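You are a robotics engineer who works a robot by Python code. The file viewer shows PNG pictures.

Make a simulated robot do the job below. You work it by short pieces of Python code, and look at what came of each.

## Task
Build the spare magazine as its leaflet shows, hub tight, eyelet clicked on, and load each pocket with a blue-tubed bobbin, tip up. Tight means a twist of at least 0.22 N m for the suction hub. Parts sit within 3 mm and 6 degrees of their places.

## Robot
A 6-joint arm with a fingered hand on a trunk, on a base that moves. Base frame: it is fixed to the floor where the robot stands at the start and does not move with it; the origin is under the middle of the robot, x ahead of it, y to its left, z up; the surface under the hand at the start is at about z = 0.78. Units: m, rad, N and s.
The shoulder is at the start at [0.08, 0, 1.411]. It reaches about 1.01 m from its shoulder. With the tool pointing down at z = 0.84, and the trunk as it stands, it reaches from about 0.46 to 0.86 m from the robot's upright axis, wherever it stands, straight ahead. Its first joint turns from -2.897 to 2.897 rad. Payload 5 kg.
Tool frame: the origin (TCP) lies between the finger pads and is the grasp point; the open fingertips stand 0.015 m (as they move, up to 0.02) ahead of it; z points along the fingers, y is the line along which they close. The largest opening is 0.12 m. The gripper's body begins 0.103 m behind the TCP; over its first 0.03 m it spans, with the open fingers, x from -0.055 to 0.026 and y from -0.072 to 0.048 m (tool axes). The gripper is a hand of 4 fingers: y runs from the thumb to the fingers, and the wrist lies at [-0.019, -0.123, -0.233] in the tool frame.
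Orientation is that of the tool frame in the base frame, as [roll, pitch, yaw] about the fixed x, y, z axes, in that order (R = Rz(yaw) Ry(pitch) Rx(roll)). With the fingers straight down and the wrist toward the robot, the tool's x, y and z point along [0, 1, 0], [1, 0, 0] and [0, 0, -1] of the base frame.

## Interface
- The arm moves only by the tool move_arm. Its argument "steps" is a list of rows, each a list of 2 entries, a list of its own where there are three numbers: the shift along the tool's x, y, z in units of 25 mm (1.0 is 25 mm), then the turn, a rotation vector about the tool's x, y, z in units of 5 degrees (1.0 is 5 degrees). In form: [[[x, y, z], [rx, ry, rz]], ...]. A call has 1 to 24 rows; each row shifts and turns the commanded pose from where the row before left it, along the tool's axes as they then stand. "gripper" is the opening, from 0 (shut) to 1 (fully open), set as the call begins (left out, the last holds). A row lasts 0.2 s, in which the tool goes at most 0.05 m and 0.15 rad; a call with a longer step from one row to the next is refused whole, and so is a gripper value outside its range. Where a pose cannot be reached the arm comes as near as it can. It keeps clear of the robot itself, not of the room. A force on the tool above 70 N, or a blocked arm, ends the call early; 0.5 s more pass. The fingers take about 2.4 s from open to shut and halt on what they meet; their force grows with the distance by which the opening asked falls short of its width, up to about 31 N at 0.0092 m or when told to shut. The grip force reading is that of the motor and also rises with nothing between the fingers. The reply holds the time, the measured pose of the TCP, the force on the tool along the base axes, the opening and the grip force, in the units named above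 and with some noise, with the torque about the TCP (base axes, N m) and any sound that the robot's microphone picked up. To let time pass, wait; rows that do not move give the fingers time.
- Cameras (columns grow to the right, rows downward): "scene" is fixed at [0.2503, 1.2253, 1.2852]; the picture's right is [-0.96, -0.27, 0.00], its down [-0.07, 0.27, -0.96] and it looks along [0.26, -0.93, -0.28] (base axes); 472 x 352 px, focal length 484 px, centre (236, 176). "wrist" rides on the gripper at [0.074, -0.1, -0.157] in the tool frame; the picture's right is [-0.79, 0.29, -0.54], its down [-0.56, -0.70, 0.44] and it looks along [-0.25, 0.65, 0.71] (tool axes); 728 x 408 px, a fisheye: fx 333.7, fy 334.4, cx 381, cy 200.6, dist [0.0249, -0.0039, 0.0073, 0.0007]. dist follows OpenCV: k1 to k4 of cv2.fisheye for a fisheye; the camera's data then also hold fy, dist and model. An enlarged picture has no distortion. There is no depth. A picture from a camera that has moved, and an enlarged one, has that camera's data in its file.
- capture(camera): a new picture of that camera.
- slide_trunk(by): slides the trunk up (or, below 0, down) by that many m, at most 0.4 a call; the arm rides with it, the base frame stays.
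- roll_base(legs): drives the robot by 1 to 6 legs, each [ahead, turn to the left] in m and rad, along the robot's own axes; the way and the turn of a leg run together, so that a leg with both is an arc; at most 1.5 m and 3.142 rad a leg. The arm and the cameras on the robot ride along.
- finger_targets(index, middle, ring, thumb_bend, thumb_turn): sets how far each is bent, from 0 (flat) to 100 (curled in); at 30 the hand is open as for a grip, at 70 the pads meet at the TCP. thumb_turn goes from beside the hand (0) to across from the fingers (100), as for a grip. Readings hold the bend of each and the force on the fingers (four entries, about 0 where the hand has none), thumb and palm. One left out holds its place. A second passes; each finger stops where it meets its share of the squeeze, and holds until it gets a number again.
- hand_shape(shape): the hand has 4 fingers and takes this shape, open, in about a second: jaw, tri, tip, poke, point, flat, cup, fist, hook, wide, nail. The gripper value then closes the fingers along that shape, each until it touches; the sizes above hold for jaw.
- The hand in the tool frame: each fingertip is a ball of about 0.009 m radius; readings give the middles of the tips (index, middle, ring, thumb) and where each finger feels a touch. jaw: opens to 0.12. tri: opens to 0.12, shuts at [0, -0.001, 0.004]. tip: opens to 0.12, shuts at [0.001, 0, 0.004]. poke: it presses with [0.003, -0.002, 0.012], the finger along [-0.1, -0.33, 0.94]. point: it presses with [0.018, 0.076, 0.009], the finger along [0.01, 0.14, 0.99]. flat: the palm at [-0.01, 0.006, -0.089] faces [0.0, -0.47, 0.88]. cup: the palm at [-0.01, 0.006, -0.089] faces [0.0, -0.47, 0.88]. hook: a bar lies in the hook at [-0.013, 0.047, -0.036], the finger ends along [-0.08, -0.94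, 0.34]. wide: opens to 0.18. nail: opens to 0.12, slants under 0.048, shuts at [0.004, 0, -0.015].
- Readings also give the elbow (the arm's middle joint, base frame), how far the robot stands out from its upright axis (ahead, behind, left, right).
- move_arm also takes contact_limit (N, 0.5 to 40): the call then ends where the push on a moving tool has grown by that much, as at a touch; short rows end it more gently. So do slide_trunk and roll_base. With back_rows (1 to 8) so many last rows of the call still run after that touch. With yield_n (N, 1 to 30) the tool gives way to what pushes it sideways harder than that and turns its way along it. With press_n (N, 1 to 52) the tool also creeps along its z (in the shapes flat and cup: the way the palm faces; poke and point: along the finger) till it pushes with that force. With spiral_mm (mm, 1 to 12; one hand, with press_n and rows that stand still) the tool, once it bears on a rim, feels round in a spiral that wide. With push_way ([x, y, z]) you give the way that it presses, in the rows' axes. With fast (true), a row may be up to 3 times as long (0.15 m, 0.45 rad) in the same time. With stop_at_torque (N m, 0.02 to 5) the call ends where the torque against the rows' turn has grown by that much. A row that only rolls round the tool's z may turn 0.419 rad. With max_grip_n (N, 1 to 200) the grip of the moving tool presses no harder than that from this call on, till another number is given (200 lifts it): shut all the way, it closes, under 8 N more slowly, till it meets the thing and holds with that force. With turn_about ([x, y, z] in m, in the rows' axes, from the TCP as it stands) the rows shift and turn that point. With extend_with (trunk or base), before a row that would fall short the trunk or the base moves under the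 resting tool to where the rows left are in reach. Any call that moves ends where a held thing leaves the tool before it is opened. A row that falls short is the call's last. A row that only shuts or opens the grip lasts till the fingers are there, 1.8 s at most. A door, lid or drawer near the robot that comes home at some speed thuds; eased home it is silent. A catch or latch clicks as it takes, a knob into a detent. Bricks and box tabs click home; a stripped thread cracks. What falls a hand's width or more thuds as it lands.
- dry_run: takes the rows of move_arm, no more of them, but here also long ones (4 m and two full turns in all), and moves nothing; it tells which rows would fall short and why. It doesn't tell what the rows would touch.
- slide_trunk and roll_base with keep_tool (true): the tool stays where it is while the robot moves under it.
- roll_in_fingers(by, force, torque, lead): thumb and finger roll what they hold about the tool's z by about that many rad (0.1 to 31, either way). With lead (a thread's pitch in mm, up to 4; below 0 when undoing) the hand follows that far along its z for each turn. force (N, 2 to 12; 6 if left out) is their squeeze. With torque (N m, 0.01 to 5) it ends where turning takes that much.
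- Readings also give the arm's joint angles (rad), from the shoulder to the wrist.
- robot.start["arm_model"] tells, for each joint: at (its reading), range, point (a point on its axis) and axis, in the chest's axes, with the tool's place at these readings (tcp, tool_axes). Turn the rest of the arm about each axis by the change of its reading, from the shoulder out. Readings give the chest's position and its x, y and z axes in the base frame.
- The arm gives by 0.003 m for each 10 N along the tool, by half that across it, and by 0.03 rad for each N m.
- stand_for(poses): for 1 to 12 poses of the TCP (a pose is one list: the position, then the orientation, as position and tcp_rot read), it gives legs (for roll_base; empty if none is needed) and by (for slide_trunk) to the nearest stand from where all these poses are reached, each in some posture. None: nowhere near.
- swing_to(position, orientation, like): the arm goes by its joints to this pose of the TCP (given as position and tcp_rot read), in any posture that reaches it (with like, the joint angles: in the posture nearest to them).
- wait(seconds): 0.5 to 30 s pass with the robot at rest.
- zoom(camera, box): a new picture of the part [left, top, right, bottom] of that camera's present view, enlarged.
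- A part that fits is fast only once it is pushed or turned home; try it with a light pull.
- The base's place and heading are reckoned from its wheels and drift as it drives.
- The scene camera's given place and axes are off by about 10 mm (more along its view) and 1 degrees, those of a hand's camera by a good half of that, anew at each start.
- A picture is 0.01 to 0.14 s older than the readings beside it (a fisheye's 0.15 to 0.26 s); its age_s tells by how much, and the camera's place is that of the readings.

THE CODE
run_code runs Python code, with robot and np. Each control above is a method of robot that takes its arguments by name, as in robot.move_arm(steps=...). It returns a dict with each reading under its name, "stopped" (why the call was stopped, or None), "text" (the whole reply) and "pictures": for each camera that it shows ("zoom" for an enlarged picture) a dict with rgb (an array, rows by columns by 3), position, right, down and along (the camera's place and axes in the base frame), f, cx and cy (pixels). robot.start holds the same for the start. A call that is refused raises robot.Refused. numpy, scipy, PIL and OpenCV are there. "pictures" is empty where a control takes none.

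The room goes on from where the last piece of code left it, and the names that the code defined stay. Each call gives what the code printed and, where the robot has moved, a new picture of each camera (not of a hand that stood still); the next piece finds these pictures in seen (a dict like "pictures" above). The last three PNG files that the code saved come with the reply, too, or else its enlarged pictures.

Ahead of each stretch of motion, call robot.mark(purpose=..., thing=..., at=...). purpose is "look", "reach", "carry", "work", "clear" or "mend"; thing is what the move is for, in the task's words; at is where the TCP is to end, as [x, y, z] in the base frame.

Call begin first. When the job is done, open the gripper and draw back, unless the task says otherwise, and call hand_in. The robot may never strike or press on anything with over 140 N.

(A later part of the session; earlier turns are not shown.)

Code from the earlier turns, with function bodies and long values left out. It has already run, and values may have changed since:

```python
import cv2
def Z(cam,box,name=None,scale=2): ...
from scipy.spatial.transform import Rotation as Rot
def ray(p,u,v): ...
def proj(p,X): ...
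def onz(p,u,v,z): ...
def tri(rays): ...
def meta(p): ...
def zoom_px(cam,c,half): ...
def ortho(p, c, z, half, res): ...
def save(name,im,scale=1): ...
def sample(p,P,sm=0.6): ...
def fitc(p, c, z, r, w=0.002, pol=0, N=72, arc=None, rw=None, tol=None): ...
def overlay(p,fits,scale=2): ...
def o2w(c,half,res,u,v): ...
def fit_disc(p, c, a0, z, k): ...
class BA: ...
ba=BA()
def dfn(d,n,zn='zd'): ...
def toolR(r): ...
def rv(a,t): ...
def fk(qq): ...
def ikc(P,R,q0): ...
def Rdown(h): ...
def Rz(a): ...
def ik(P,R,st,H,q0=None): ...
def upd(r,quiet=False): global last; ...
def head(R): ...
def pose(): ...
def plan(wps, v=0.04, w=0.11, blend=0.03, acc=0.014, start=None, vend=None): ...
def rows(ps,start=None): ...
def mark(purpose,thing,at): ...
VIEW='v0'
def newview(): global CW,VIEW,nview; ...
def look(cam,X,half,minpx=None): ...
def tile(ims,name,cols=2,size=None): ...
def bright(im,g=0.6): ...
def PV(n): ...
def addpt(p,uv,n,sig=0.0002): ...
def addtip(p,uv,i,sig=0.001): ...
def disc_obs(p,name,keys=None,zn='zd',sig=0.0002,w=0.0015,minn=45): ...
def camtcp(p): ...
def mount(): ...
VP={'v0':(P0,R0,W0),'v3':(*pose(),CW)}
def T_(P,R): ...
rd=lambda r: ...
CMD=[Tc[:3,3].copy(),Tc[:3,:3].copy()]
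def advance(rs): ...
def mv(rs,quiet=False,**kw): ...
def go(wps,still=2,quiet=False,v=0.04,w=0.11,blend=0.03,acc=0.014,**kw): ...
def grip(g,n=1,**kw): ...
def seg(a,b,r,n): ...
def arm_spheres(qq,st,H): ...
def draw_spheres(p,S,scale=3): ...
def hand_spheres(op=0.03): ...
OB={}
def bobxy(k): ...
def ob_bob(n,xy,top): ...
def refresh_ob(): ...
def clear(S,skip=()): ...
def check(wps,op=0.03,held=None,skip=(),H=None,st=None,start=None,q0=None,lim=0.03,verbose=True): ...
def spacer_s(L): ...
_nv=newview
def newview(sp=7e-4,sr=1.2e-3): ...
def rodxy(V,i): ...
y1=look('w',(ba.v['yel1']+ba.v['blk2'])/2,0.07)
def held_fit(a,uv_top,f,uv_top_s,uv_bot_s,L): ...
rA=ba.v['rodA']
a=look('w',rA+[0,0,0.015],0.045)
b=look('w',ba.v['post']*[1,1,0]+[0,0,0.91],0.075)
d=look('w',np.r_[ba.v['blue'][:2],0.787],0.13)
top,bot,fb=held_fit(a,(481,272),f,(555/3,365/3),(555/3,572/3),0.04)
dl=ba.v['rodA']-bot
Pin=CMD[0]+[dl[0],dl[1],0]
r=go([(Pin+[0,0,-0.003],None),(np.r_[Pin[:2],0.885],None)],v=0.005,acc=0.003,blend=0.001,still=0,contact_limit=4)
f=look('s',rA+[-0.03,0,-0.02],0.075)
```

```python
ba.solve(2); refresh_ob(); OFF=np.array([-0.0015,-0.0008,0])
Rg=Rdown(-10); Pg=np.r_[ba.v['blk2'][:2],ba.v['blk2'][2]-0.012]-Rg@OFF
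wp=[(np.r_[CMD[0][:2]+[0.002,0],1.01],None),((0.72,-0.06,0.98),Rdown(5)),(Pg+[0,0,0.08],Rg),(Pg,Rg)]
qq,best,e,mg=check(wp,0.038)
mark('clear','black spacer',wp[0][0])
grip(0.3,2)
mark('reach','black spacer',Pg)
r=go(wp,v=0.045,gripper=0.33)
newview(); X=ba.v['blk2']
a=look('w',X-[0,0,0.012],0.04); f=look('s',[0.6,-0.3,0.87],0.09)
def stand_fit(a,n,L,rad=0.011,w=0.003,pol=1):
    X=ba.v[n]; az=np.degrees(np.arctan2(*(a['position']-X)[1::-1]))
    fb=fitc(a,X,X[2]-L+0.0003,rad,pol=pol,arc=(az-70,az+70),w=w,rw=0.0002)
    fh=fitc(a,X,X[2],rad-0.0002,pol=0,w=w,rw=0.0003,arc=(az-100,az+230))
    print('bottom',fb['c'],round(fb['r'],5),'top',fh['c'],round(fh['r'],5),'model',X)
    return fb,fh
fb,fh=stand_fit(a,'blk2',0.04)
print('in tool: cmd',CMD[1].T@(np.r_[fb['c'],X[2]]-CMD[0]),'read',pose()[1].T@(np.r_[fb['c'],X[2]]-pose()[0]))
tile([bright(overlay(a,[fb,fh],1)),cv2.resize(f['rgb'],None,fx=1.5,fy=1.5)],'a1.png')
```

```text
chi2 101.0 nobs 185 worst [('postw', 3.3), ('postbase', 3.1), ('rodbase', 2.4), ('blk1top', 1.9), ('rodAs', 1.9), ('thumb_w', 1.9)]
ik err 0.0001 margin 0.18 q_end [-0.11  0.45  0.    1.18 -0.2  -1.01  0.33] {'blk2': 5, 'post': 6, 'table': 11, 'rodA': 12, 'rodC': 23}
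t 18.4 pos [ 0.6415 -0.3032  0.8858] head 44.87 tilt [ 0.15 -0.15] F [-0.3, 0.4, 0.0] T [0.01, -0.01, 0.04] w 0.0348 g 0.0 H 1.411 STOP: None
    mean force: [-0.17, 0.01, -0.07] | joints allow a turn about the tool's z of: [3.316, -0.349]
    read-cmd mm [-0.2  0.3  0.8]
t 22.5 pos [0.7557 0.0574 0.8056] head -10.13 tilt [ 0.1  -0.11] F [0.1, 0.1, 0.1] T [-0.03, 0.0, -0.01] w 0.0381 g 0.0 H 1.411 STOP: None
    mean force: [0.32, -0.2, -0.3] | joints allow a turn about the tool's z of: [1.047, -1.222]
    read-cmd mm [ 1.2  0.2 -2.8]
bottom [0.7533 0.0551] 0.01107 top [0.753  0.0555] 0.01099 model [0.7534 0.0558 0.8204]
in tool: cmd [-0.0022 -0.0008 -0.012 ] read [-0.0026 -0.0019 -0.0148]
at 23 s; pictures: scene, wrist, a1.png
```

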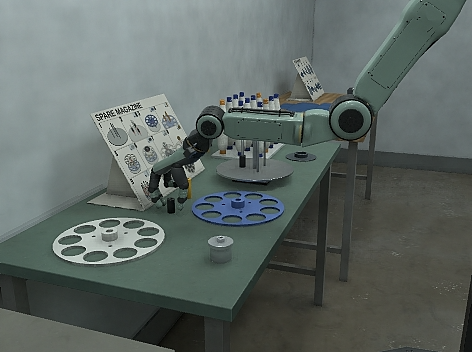

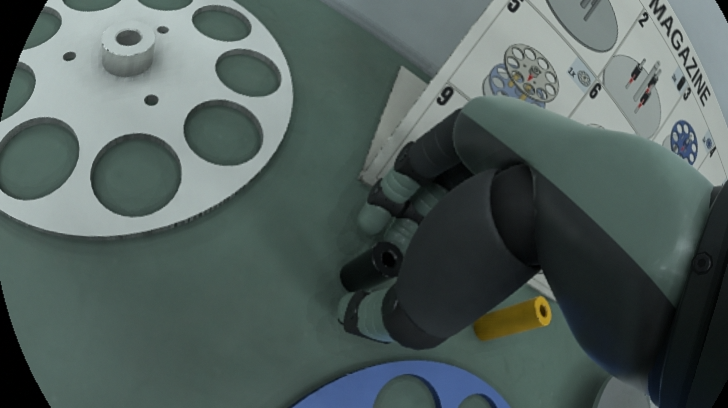

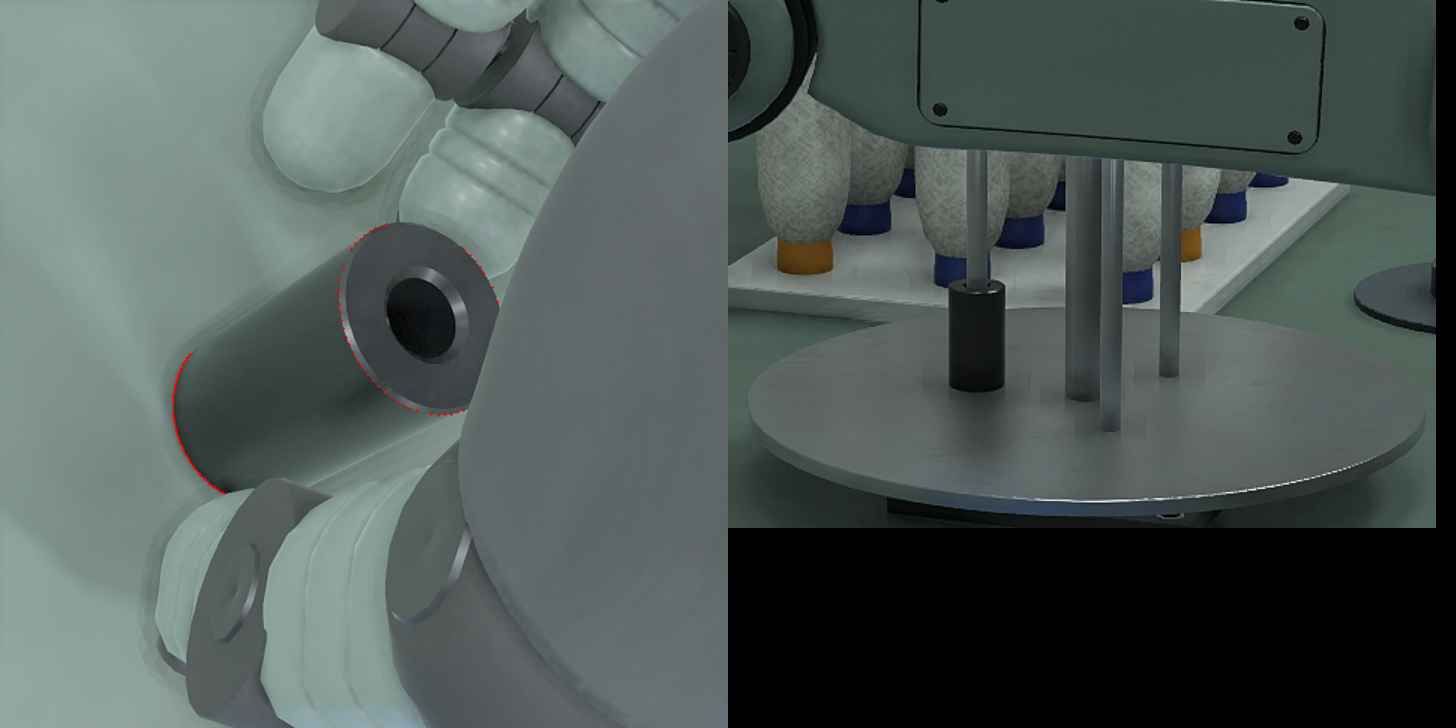

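```python
ba.add_c(fb,lambda V,n='blk2':(V[n][:2],V['zt'][0]+0.0003,V['rsp'][0]),0.0002,'blk2bot'); addpt(a,proj(a,np.r_[fh['c'],fh['z']]),'blk2',0.00015)
d=look('w',np.r_[ba.v['white'][:2],0.787],0.13); fs=disc_obs(d,'white',w=0.003); print(len(fs))
ba.solve(2); ba.show('dW',VIEW,'zt','mag','zr')
r=grip(0.0,6,max_grip_n=7.5); print(r['fingertips'])
del OB['blk2']
rC=ba.v['rodC']; RC=Rdown(-40); hC=np.r_[rC[:2],rC[2]+0.028+0.010]-RC@OFF
wp=[(CMD[0]+[0,0,0.08],None),((0.66,-0.17,1.02),Rdown(-30)),(np.r_[hC[:2],1.025],RC),(hC,RC)]
check(wp,0.013,spacer_s(0.04)); check(wp+[(np.r_[hC[:2],0.885],RC)],0.035)
mark('carry','black spacer',np.r_[hC[:2],0.885])
```

```text
11
chi2 104.4 nobs 198 worst [('postw', 3.3), ('postbase', 3.1), ('rodbase', 2.4), ('blk1top', 2.0), ('thumb_w', 1.9), ('rodAs', 1.9)]
dW [0.0057 0.0037 0.0004 0.0035 0.0013 0.001 ] +- [0.0008 0.0008 0.001  0.001  0.0009 0.0011]
v8 [ 0.0004  0.0002 -0.0004 -0.0002  0.0006  0.    ] +- [0.0005 0.0005 0.0004 0.0009 0.0008 0.0007]
zt [0.7814] +- [0.001]
mag [ 0.5988 -0.3023 -0.0823] +- [0.0008 0.0008 0.0023]
zr [0.9287] +- [0.0009]
t 25.0 pos [0.7558 0.0572 0.8057] head -10.13 tilt [ 0.1  -0.11] F [0.3, 0.3, 0.3] T [0.02, -0.02, -0.01] w 0.0139 g 7.7 H 1.411 STOP: None
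    mean force: [-0.18, -0.11, 0.06] | touch: [[0.0064, 0.0101, 0.0051], [-0.0069, 0.0085, 0.0046], -, [-0.0003, -0.0101, 0.0036]] | joints allow a turn about the tool's z of: [1.047, -1.222]
    read-cmd mm [ 1.3  0.  -2.7]
[[0.0112, 0.0142, 0.0049], [-0.0125, 0.0138, 0.0038], [-0.0321, -0.0061, -0.0771], [0.0002, -0.0184, 0.0032]]
ik err 0.0001 margin 0.32 q_end [ 0.61  0.34  0.    1.83 -0.05 -1.52  0.07] {'table': 9, 'rodC': 10, 'post': 17}
ik err 0.0001 margin 0.32 q_end [ 0.61  0.27  0.    1.68 -0.05 -1.3   0.08] {'rodC': 11, 'table': 21, 'post': 24}
at 25 s; pictures: scene, wrist, 085_zoom.png
```

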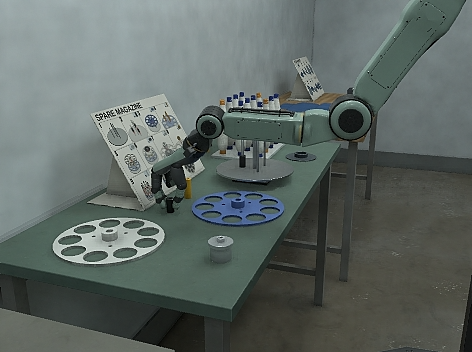

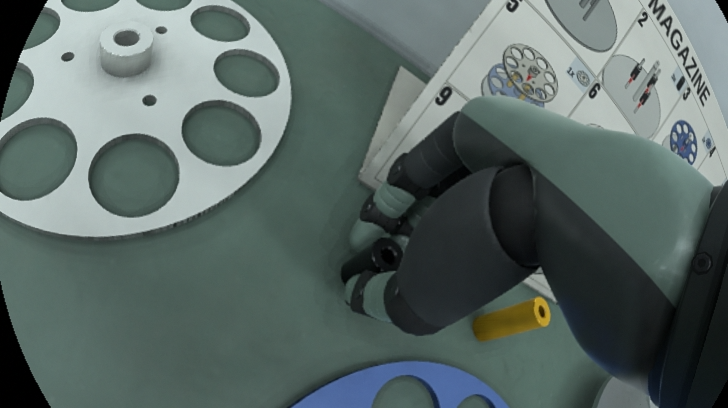

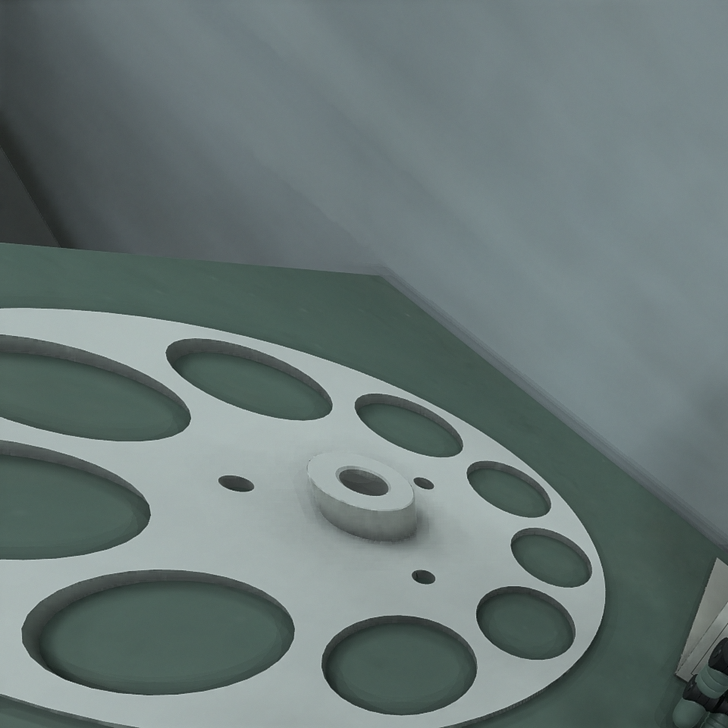

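```python
r=go(wp,v=0.045)
newview(); print(mount())
a=look('w',rC+[0,0,0.02],0.045); b=look('w',ba.v['post']*[1,1,0]+[0,0,0.92],0.08); f=look('s',rC+[0.02,0,0.02],0.06)
tile([bright(a['rgb'],0.7),bright(b['rgb'],0.8)],'a1.png'); save('a3.png',bright(f['rgb'],0.8),3)
for n in('post','rodA','rodB','rodC'): print(n,proj(a,ba.v[n]),proj(b,ba.v[n])+[728,0],proj(f,ba.v[n])*3)
```

```text
t 28.9 pos [ 0.5761 -0.3393  0.966 ] head -39.81 tilt [-0.07  0.1 ] F [0.0, 0.3, -0.5] T [-0.01, 0.01, 0.01] w 0.0131 g 7.5 H 1.411 STOP: None
    mean force: [0.11, -0.12, -0.22] | touch: [[0.0056, 0.0102, 0.0046], [-0.0056, 0.0099, 0.0054], -, [0.0005, -0.0097, 0.0026]] | joints allow a turn about the tool's z of: [1.396, -1.92]
    read-cmd mm [ 0.7 -1.5 -0.7]
(array([ 0.0752, -0.1003, -0.1569]), array([-0.058 , -0.0912, -0.0511]))
post [136.0241 130.0072] [1223.7714  252.8043] [642.4915 475.996 ]
rodA [-11.6154 -58.7532] [1147.558   155.3637] [417.709  661.0292]
rodB [-290.0043  441.0636] [1003.85    413.3756] [692.3915 730.3947]
rodC [303.3319 377.5043] [1310.1378  380.5655] [812.6968 644.1673]
at 29 s; pictures: scene, wrist, a1.png, a3.png
```

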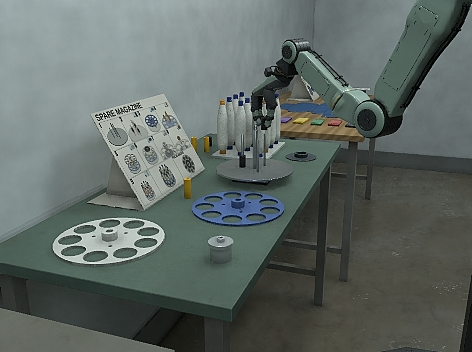

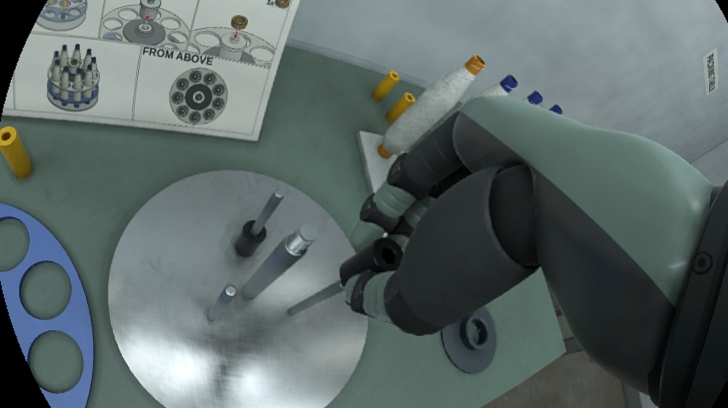

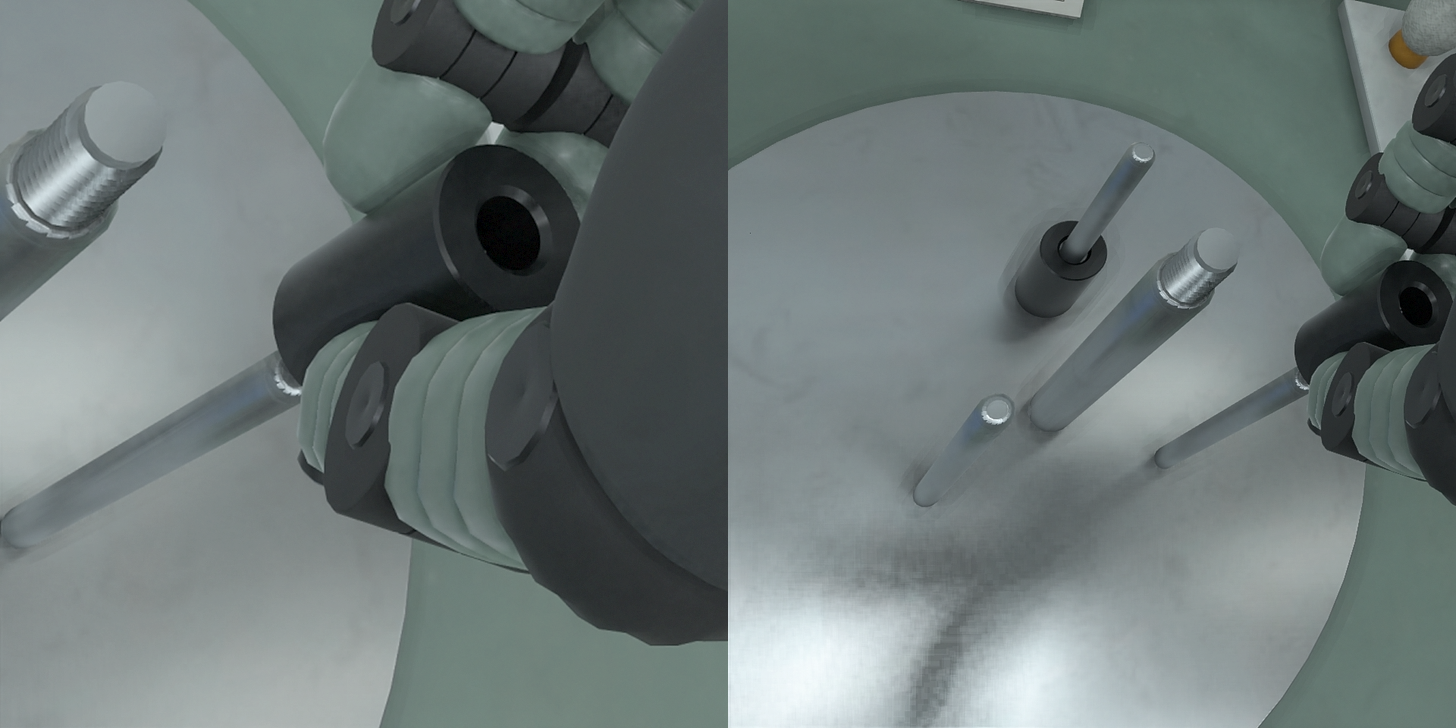

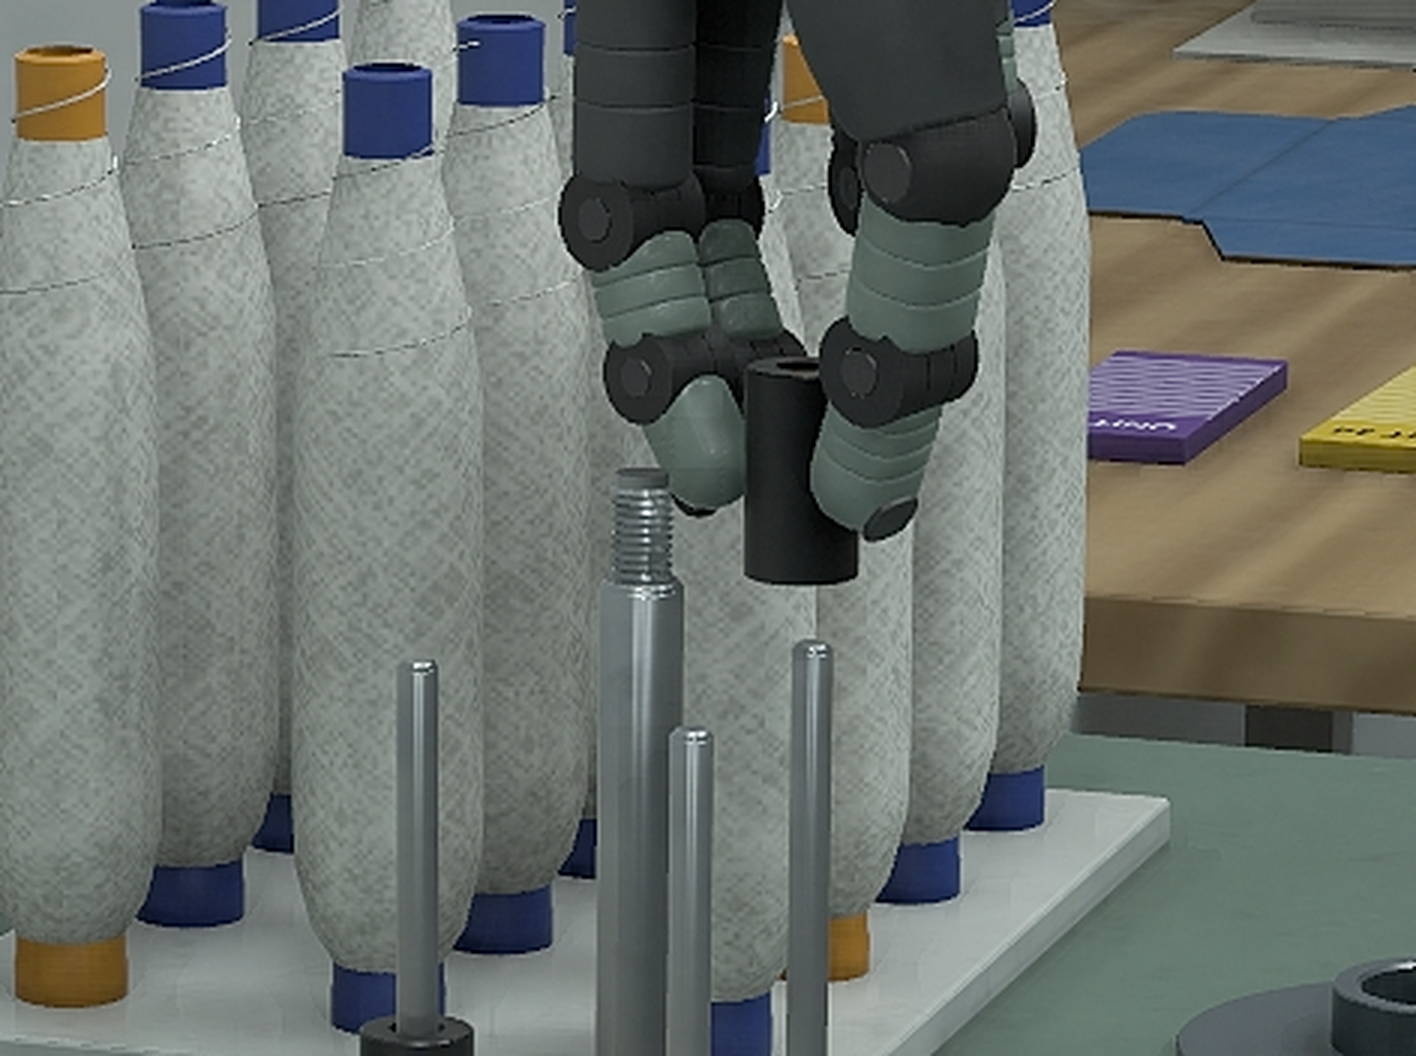

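```python
addpt(a,(124.5,123),'post',0.00012); addpt(b,(1142-728,153),'rodA'); addpt(b,(996-728,409),'rodB')
ba.solve(2)
d=look('w',np.r_[ba.v['blue'][:2]+[0.02,-0.07],0.787],0.09); fs=disc_obs(d,'blue',w=0.003); print(len(fs)); ba.solve(2); ba.show('dW',VIEW,'mag')
top,bot,fb=held_fit(a,(510,227),f,(802/3,366/3),(801.5/3,575/3),0.04)
dl=ba.v['rodC']-bot; print('rodC-bot',dl*1000,'in tool',CMD[1].T@(top-CMD[0]))
g1=look('w',[0.83,-0.58,0.91],0.15); g2=look('w',[0.49,-0.61,0.79],0.07)
g3=zoom_px('wrist',(170,62),125)
save('a1.png',g1['rgb'],2); save('a2.png',bright(g2['rgb']),1.5); save('a3.png',g3['rgb'],2)
```

```text
chi2 107.6 nobs 201 worst [('postw', 3.3), ('postbase', 3.1), ('rodbase', 2.4), ('blk1top', 2.0), ('rodAs', 1.9), ('tip0wv1', 1.7)]
2
chi2 107.1 nobs 203 worst [('postw', 3.3), ('postbase', 3.1), ('rodbase', 2.4), ('blk1top', 2.0), ('rodAs', 1.9), ('tip0wv1', 1.7)]
dW [0.0062 0.0038 0.001  0.0037 0.0013 0.0008] +- [0.0006 0.0006 0.0008 0.0009 0.0008 0.001 ]
v9 [-0.0003 -0.0004  0.0001 -0.0005 -0.0001  0.0001] +- [0.0006 0.0006 0.0004 0.001  0.001  0.0009]
mag [ 0.5996 -0.3023 -0.0825] +- [0.0005 0.0006 0.002 ]
top [ 0.5776 -0.3403  0.9813] [np.float64(0.1), np.float64(0.1)]
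bottom (wrist) [ 0.5769 -0.3403] 0.01101706271348256 2.1716305129437068e-05
bot [ 0.5771 -0.3405  0.9413] [np.float64(0.2), np.float64(0.2)] L 0.04000252704550019
rodC-bot [ -2.5999   2.0522 -12.8006] in tool [-0.0005  0.0033 -0.0147]
at 29 s; pictures: a1.png, a2.png, a3.png
```

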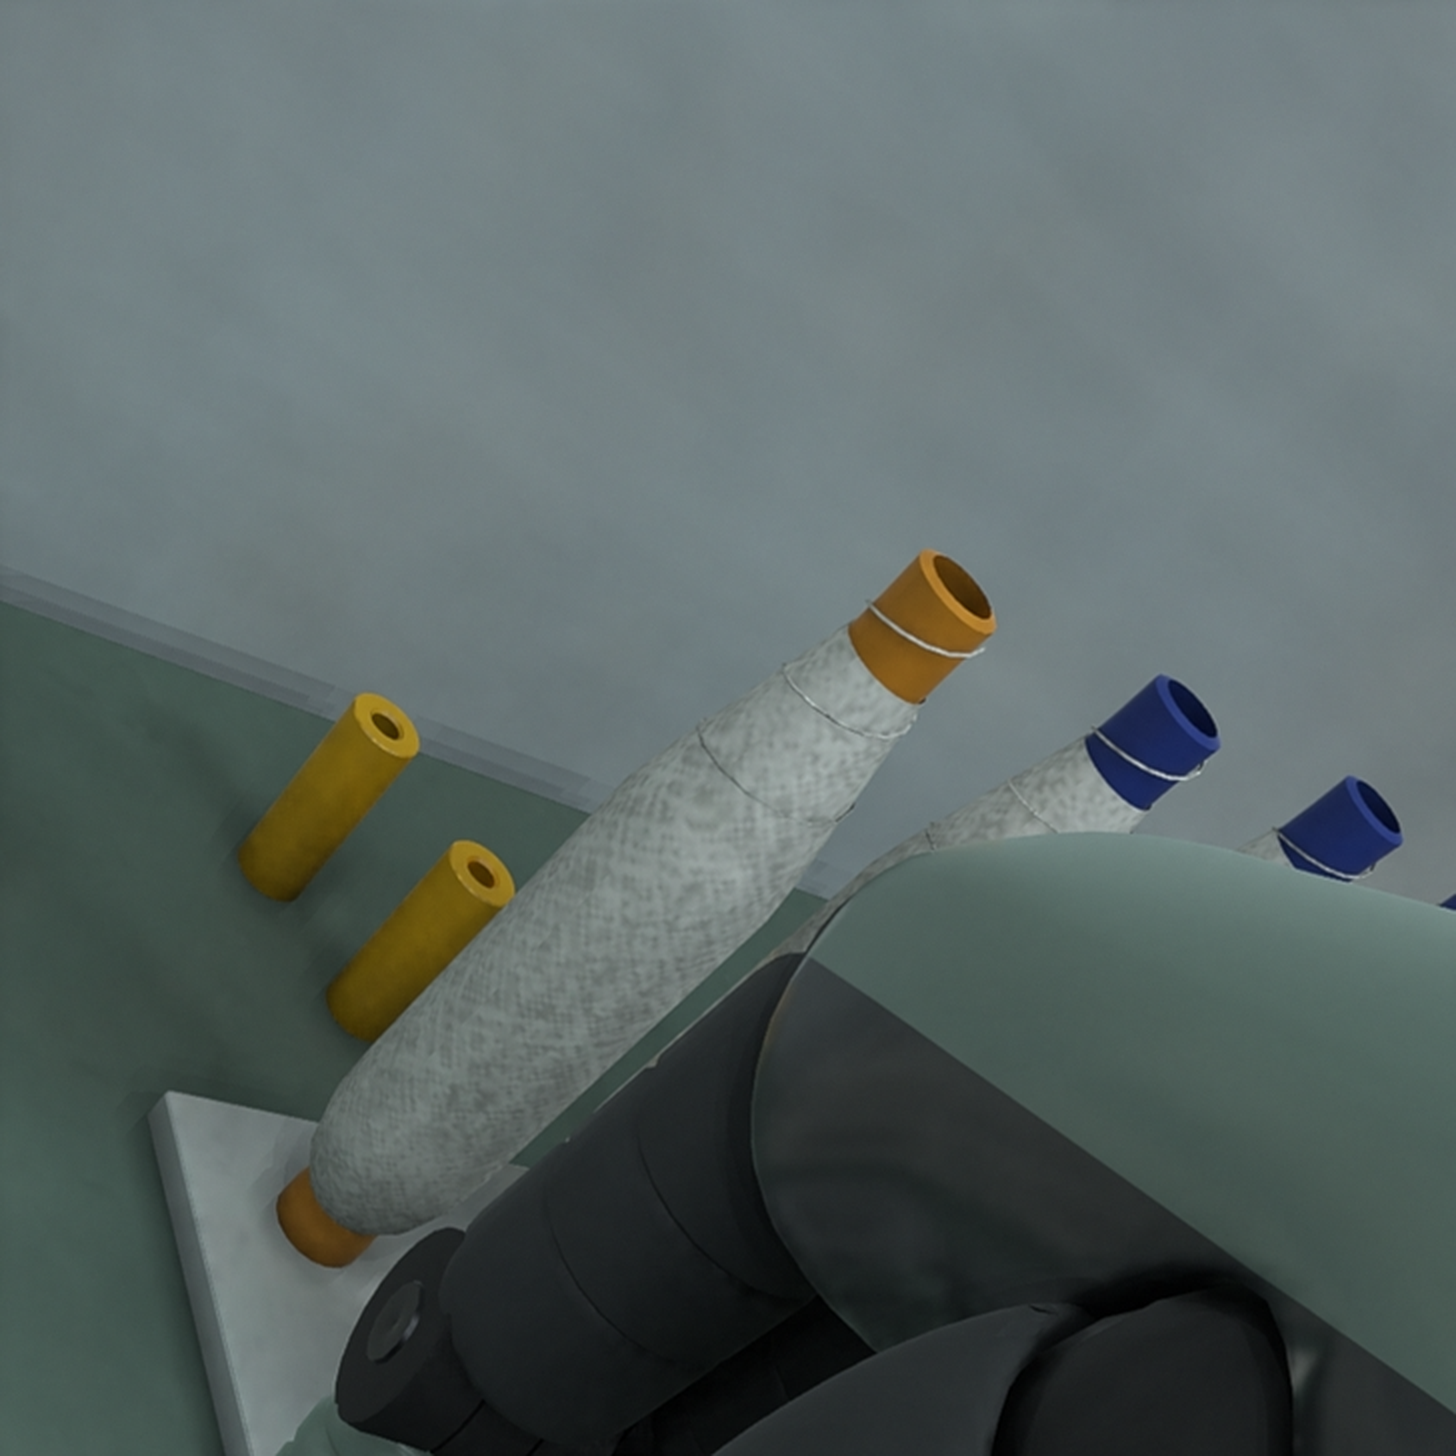

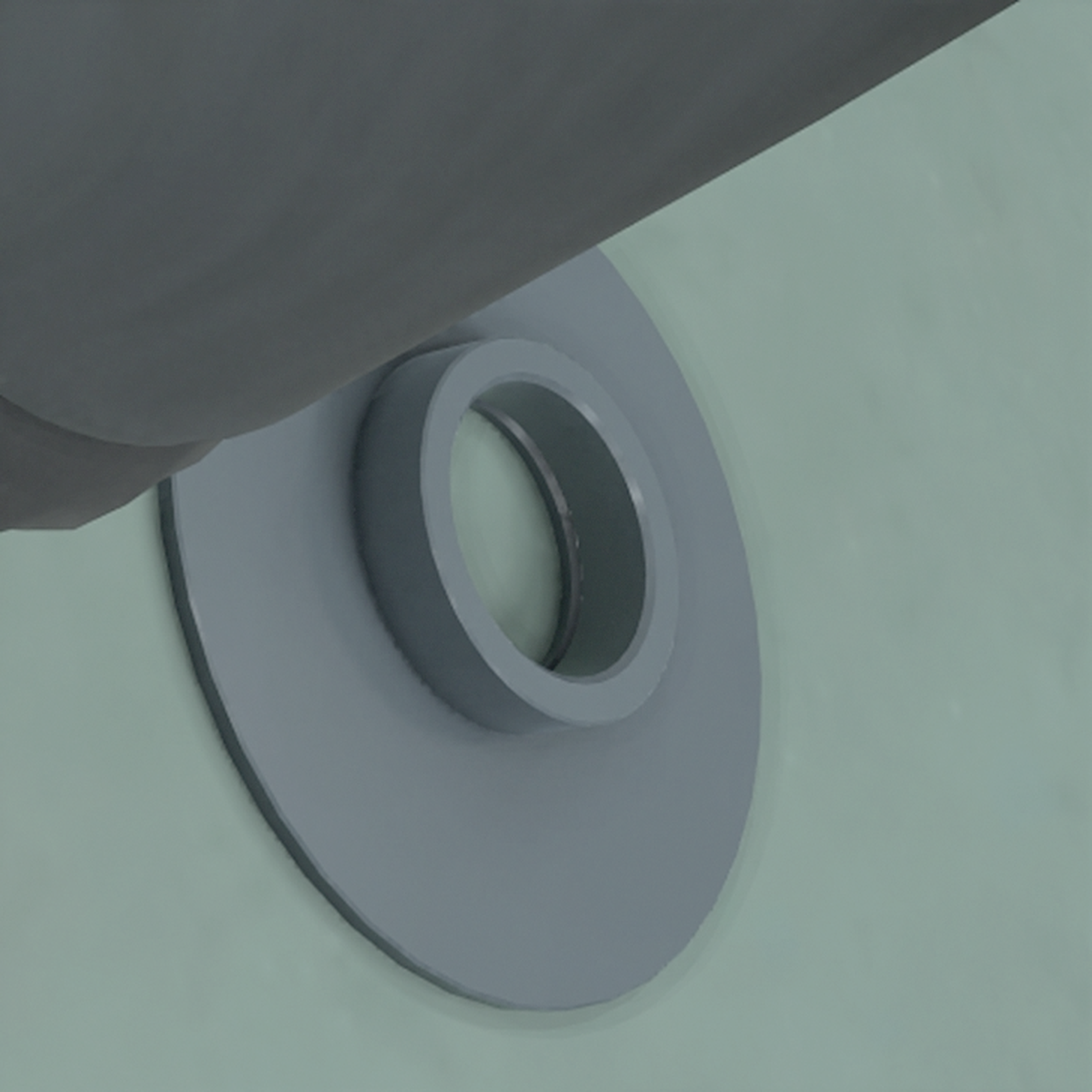

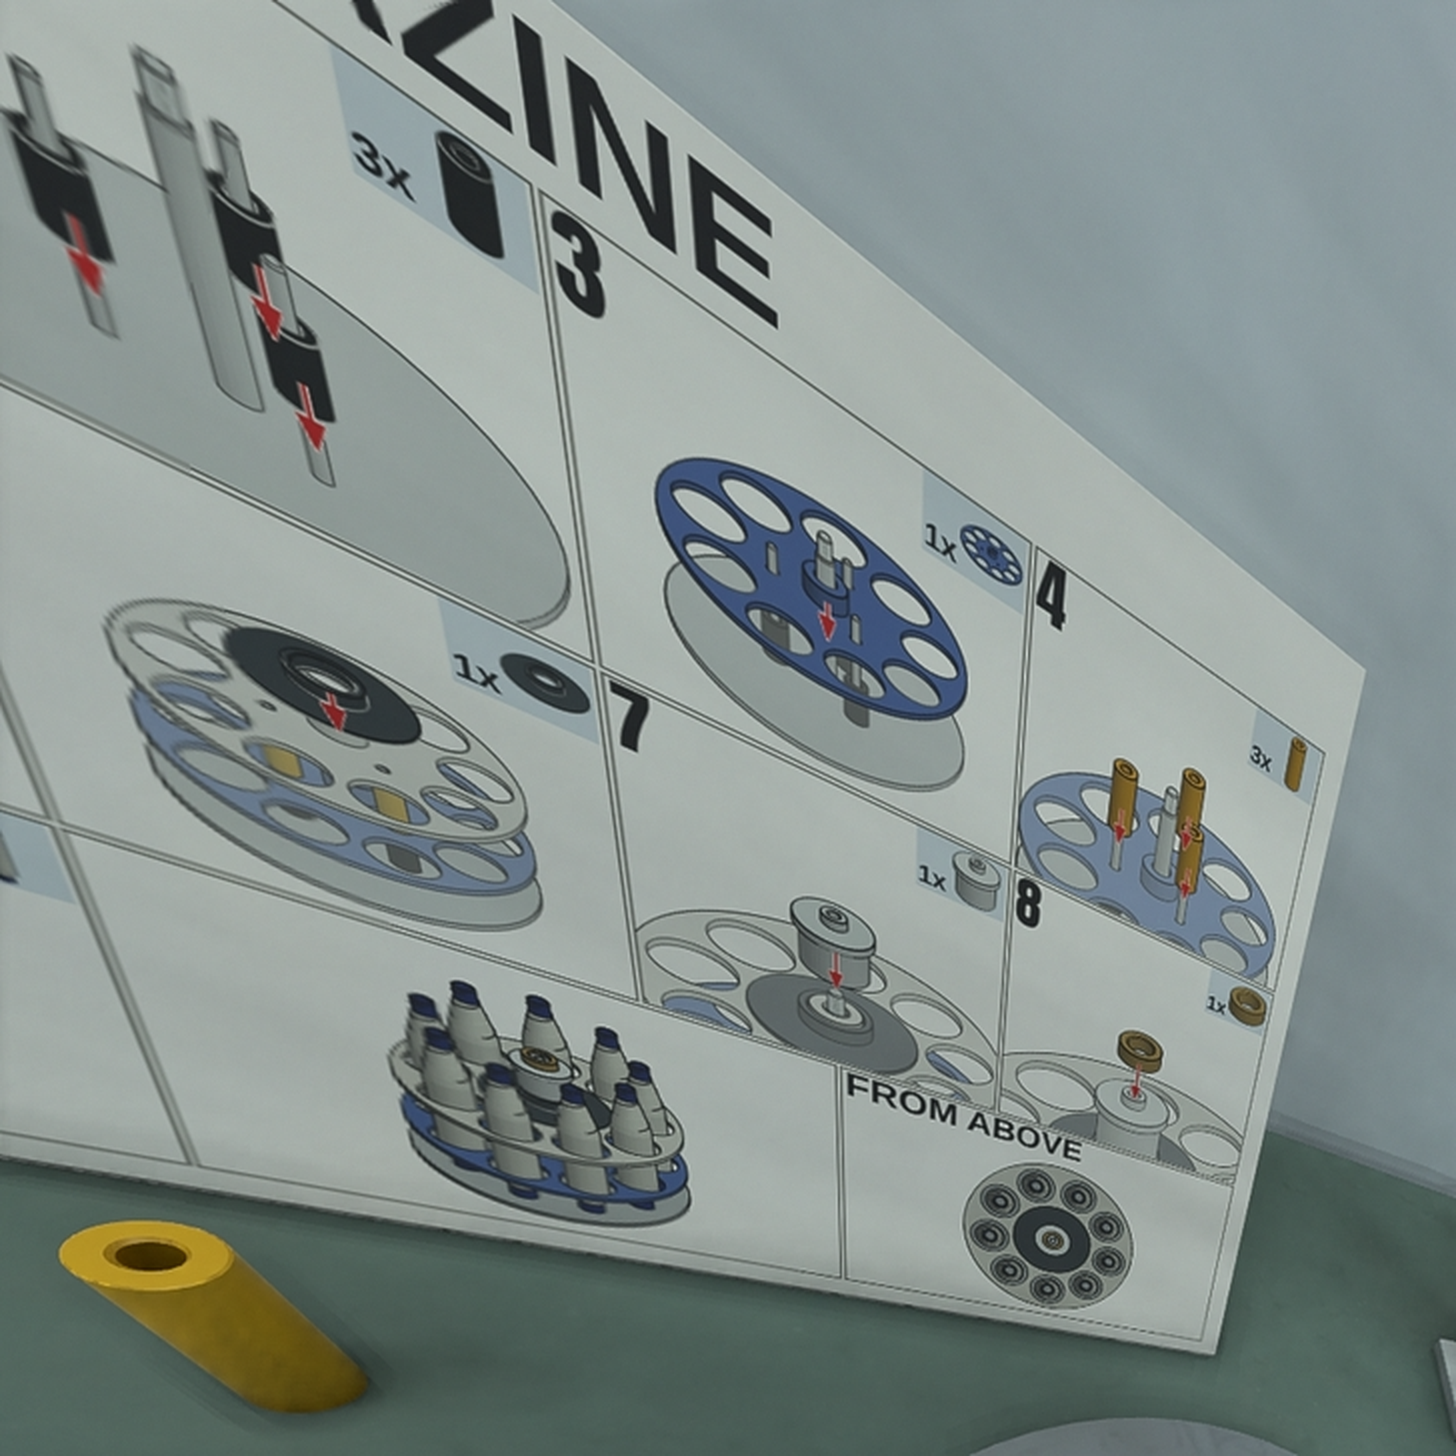

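```python
addpt(g1,(387/2,726/2),'yel2',0.0003); addpt(g1,(482/2,873/2),'yel3',0.0003)
addpt(g1,(958/2,591/2),'bob00',0.0003); addpt(g1,(1189/2,712/2),'bob10',0.0003); addpt(g1,(1374/2,811/2),'bob20',0.0003)
def orth(M): u,_,vt=np.linalg.svd(M); return u@vt
Ms=[(VP[v][1].T@(camtcp(VP[v][2])[0]-VP[v][0]),VP[v][1].T@orth(camtcp(VP[v][2])[1])) for v in VP]
Mp=np.mean([m[0] for m in Ms],0); MR=Rot.from_matrix([m[1] for m in Ms]).mean().as_matrix(); print(Mp,np.std([m[0] for m in Ms],0))
def setprior(v):
    P,R,C=VP[v][:3]; pc,Rc=camtcp(C)
    m=0.5*np.r_[P+R@Mp-pc,Rot.from_matrix(R@MR@orth(Rc).T).as_rotvec()]
    ba.v[v]=m.copy(); ba.pr[v]=(m,np.array([4.5e-4]*3+[1e-3]*3))
for v in VP:
    if v!='v7': setprior(v)
def newview():
    _nv(); VP[VIEW]=(*pose(),CW,CMD[0].copy(),CMD[1].copy()); setprior(VIEW)
def est(v=None):
    v=v or VIEW; C=VP[v][2]; pc,Rc=camtcp(C); e=ba.v[v]; pc=pc+e[:3]; Rc=Rot.from_rotvec(e[3:]).as_matrix()@orth(Rc)
    if C.get('stand') in ba.v:
        s=ba.v[C['stand']]; pc=Rz(s[2])@pc+np.r_[s[:2],0]; Rc=Rz(s[2])@Rc
    R=Rc@MR.T; return pc-R@Mp,R
ba.solve(3); ba.show('dW','mag','yel2','yel3','blk3','bob00','bob10','bob20')
for v in VP:
    if len(VP[v])>3: print(v,'est-cmd',((est(v)[0]-VP[v][3])*1000).round(1),'resid',((ba.v[v]-ba.pr[v][0])*1000).round(1))
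top,bot,fb=held_fit(a,(510,227),f,(802/3,366/3),(801.5/3,575/3),0.04)
P,R=est(); HB=R.T@(bot-P); dl=ba.v['rodC']-bot; print(HB,dl*1000)
r=go([(CMD[0]+[dl[0],dl[1],-0.004],None),(CMD[0]+[dl[0],dl[1],dl[2]+0.004],None)],v=0.008,acc=0.004,blend=0.003)
newview(); P,R=est(); dl=ba.v['rodC']-(P+R@HB); print('left',dl*1000)
f=look('s',rC+[0.02,0,0.02],0.06); a=look('w',rC+[0,0,0.02],0.045); print(proj(a,ba.v['post']))
tile([bright(a['rgb'],0.7),cv2.resize(bright(f['rgb'],0.8),None,fx=2,fy=2,interpolation=cv2.INTER_CUBIC)[:,108:836]],'a1.png')
```

```text
[ 0.0738 -0.1008 -0.1569] [0.0006 0.0006 0.0007]
chi2 111.1 nobs 208 worst [('postw', 3.2), ('postbase', 3.1), ('rodbase', 2.4), ('blk1top', 2.2), ('rodAs', 1.9), ('thumb_w', 1.8)]
dW [0.0061 0.0038 0.0008 0.0037 0.0017 0.001 ] +- [0.0006 0.0005 0.0007 0.0007 0.0007 0.0008]
mag [ 0.5992 -0.3022 -0.0829] +- [0.0004 0.0004 0.0019]
yel2 [ 0.917  -0.585   0.8412] +- [0.0013 0.0016 0.0015]
yel3 [ 0.8689 -0.5988  0.8419] +- [0.0012 0.0017 0.0015]
blk3 [ 0.8885 -0.6955  0.8201] +- [0.002  0.0052 0.0035]
bob00 [ 0.7844 -0.5459  1.0028] +- [0.0008 0.0013 0.001 ]
bob10 [ 0.778  -0.6204  1.0029] +- [0.0009 0.0017 0.0011]
bob20 [ 0.7721 -0.6959  1.0025] +- [0.001  0.0021 0.0011]
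v5 est-cmd [ 1.  -0.6 -0.4] resid [-0.4 -0.3  0.1  0.8  0.3  0.4]
v6 est-cmd [ 0.2 -0.3 -0.5] resid [ 0.5  0.4 -0.1  0.2 -0.7 -0.5]
v7 est-cmd [-0.7 -0.4 -0.7] resid [0. 0. 0. 0. 0. 0.]
v8 est-cmd [ 0.9  0.2 -2.5] resid [ 0.1  0.2 -0.  -0.1  0.3  0.2]
v9 est-cmd [ 1.5 -1.6 -0.4] resid [-0.1 -0.3  0.  -0.9 -0.6  0.6]
top [ 0.5772 -0.3403  0.9813] [np.float64(0.1), np.float64(0.1)]
bottom (wrist) [ 0.5766 -0.3403] 0.011027852250148882 2.310217792522995e-05
bot [ 0.5768 -0.3405  0.9413] [np.float64(0.1), np.float64(0.1)] L 0.040015040994553115
[-0.0008  0.0005  0.025 ] [ -2.6285   2.0869 -12.7813]
t 30.0 pos [ 0.5727 -0.3364  0.9562] head -39.81 tilt [-0.07  0.1 ] F [-0.4, 0.1, -0.2] T [0.0, 0.0, 0.01] w 0.0131 g 7.7 H 1.411 STOP: None
    mean force: [0.3, 0.0, -0.1] | touch: [[0.0061, 0.0098, 0.0053], [-0.006, 0.0101, 0.0052], -, [-0.0005, -0.0099, 0.0027]] | joints allow a turn about the tool's z of: [1.396, -1.92]
    read-cmd mm [-0.  -0.6 -1.7]
left [ 1.5795 -0.6656 -3.0089]
[131.3515 121.7949]
at 30 s; pictures: scene, wrist, a1.png
```

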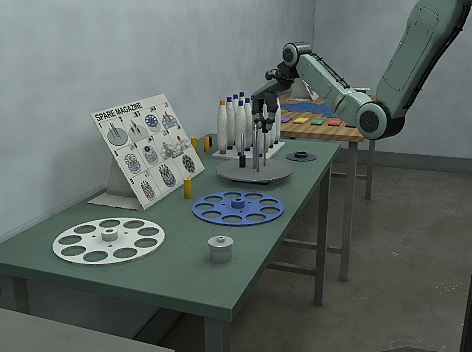

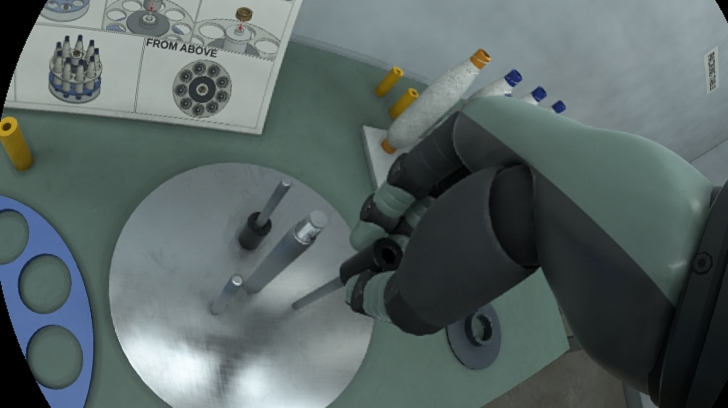

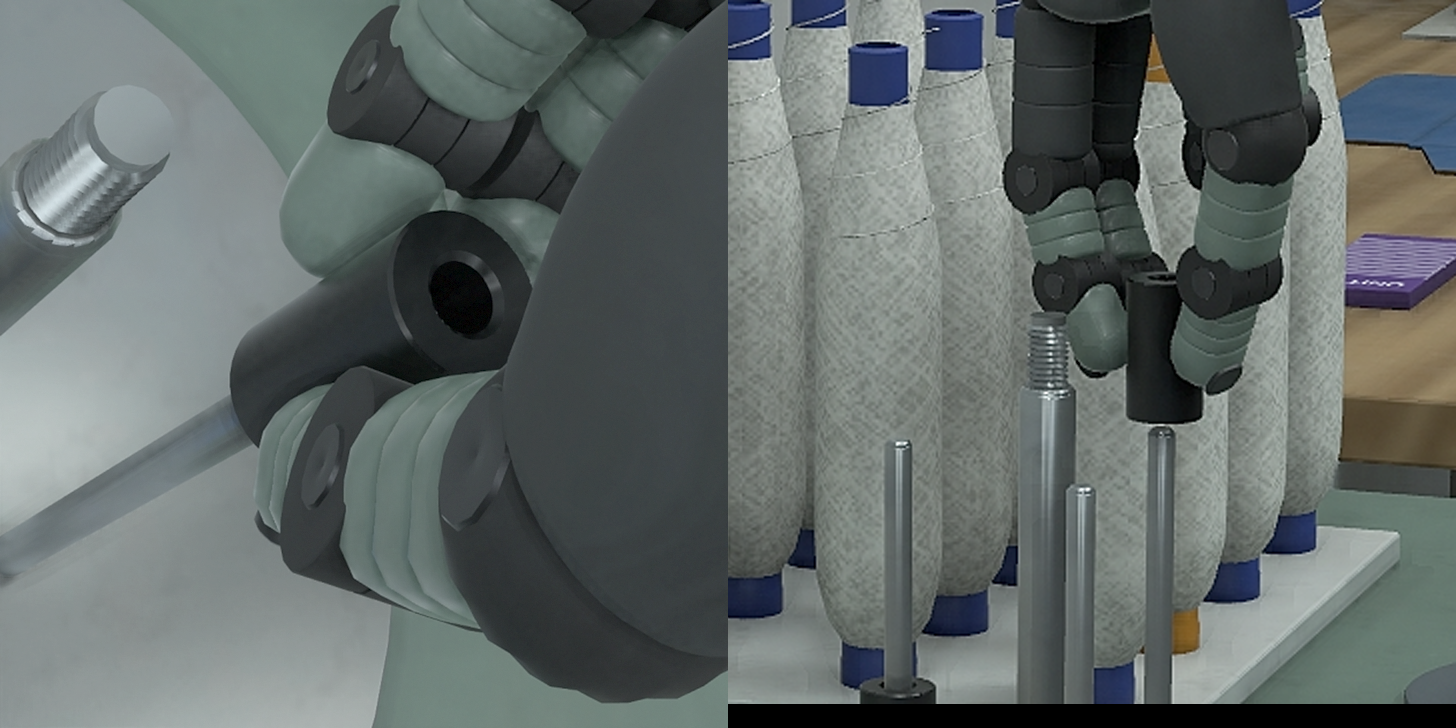

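```python
addpt(a,(132,125),'post',0.00012); ba.solve(2)
P,R=est(); dl=ba.v['rodC']-(P+R@HB); err=P-CMD[0]; print('left',dl*1000,'err',err*1000)
Pin=CMD[0]+np.r_[dl[:2]+0.4*err[:2],0]
r=go([(Pin+[0,0,-0.002],None),(np.r_[Pin[:2],0.88],None)],v=0.005,acc=0.003,blend=0.001,still=0,contact_limit=4)
print(r['fingertips'])
if not r['stopped']:
    mark('clear','black spacer',np.r_[Pin[:2],1.0]); grip(0.3,2)
f=look('s',[0.6,-0.3,0.88],0.09); save('a3.png',bright(f['rgb'],0.8),2)
```

```text
chi2 111.2 nobs 209 worst [('postw', 3.2), ('postbase', 3.1), ('rodbase', 2.3), ('blk1top', 2.3), ('rodAs', 1.9), ('thumb_w', 1.8)]
left [ 1.2825 -0.6149 -3.0567] err [ 0.1766 -0.9988 -1.3251]
t 34.0 pos [ 0.5733 -0.3374  0.8781] head -39.81 tilt [-0.07  0.1 ] F [0.0, -0.4, -0.3] T [-0.01, 0.02, -0.04] w 0.0133 g 7.3 H 1.411 STOP: None
    touch: [[0.0059, 0.0094, 0.0051], [-0.0069, 0.0091, 0.0052], -, [0.0002, -0.0093, 0.0021]] | joints allow a turn about the tool's z of: [2.269, -2.269]
    read-cmd mm [-0.8 -0.6 -1.9]
[[0.0112, 0.0142, 0.0049], [-0.0127, 0.0144, 0.0054], [-0.0326, -0.0048, -0.0777], [0.0002, -0.0184, 0.0032]]
t 35.8 pos [ 0.5734 -0.3376  0.8784] head -39.81 tilt [-0.07  0.1 ] F [0.6, 0.5, 0.6] T [0.0, 0.02, 0.0] w 0.0346 g 0.1 H 1.411 STOP: None
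    mean force: [0.0, 0.05, -0.07] | joints allow a turn about the tool's z of: [2.269, -2.269]
    read-cmd mm [-0.7 -0.8 -1.6]
at 36 s; pictures: scene, wrist, a3.png
```

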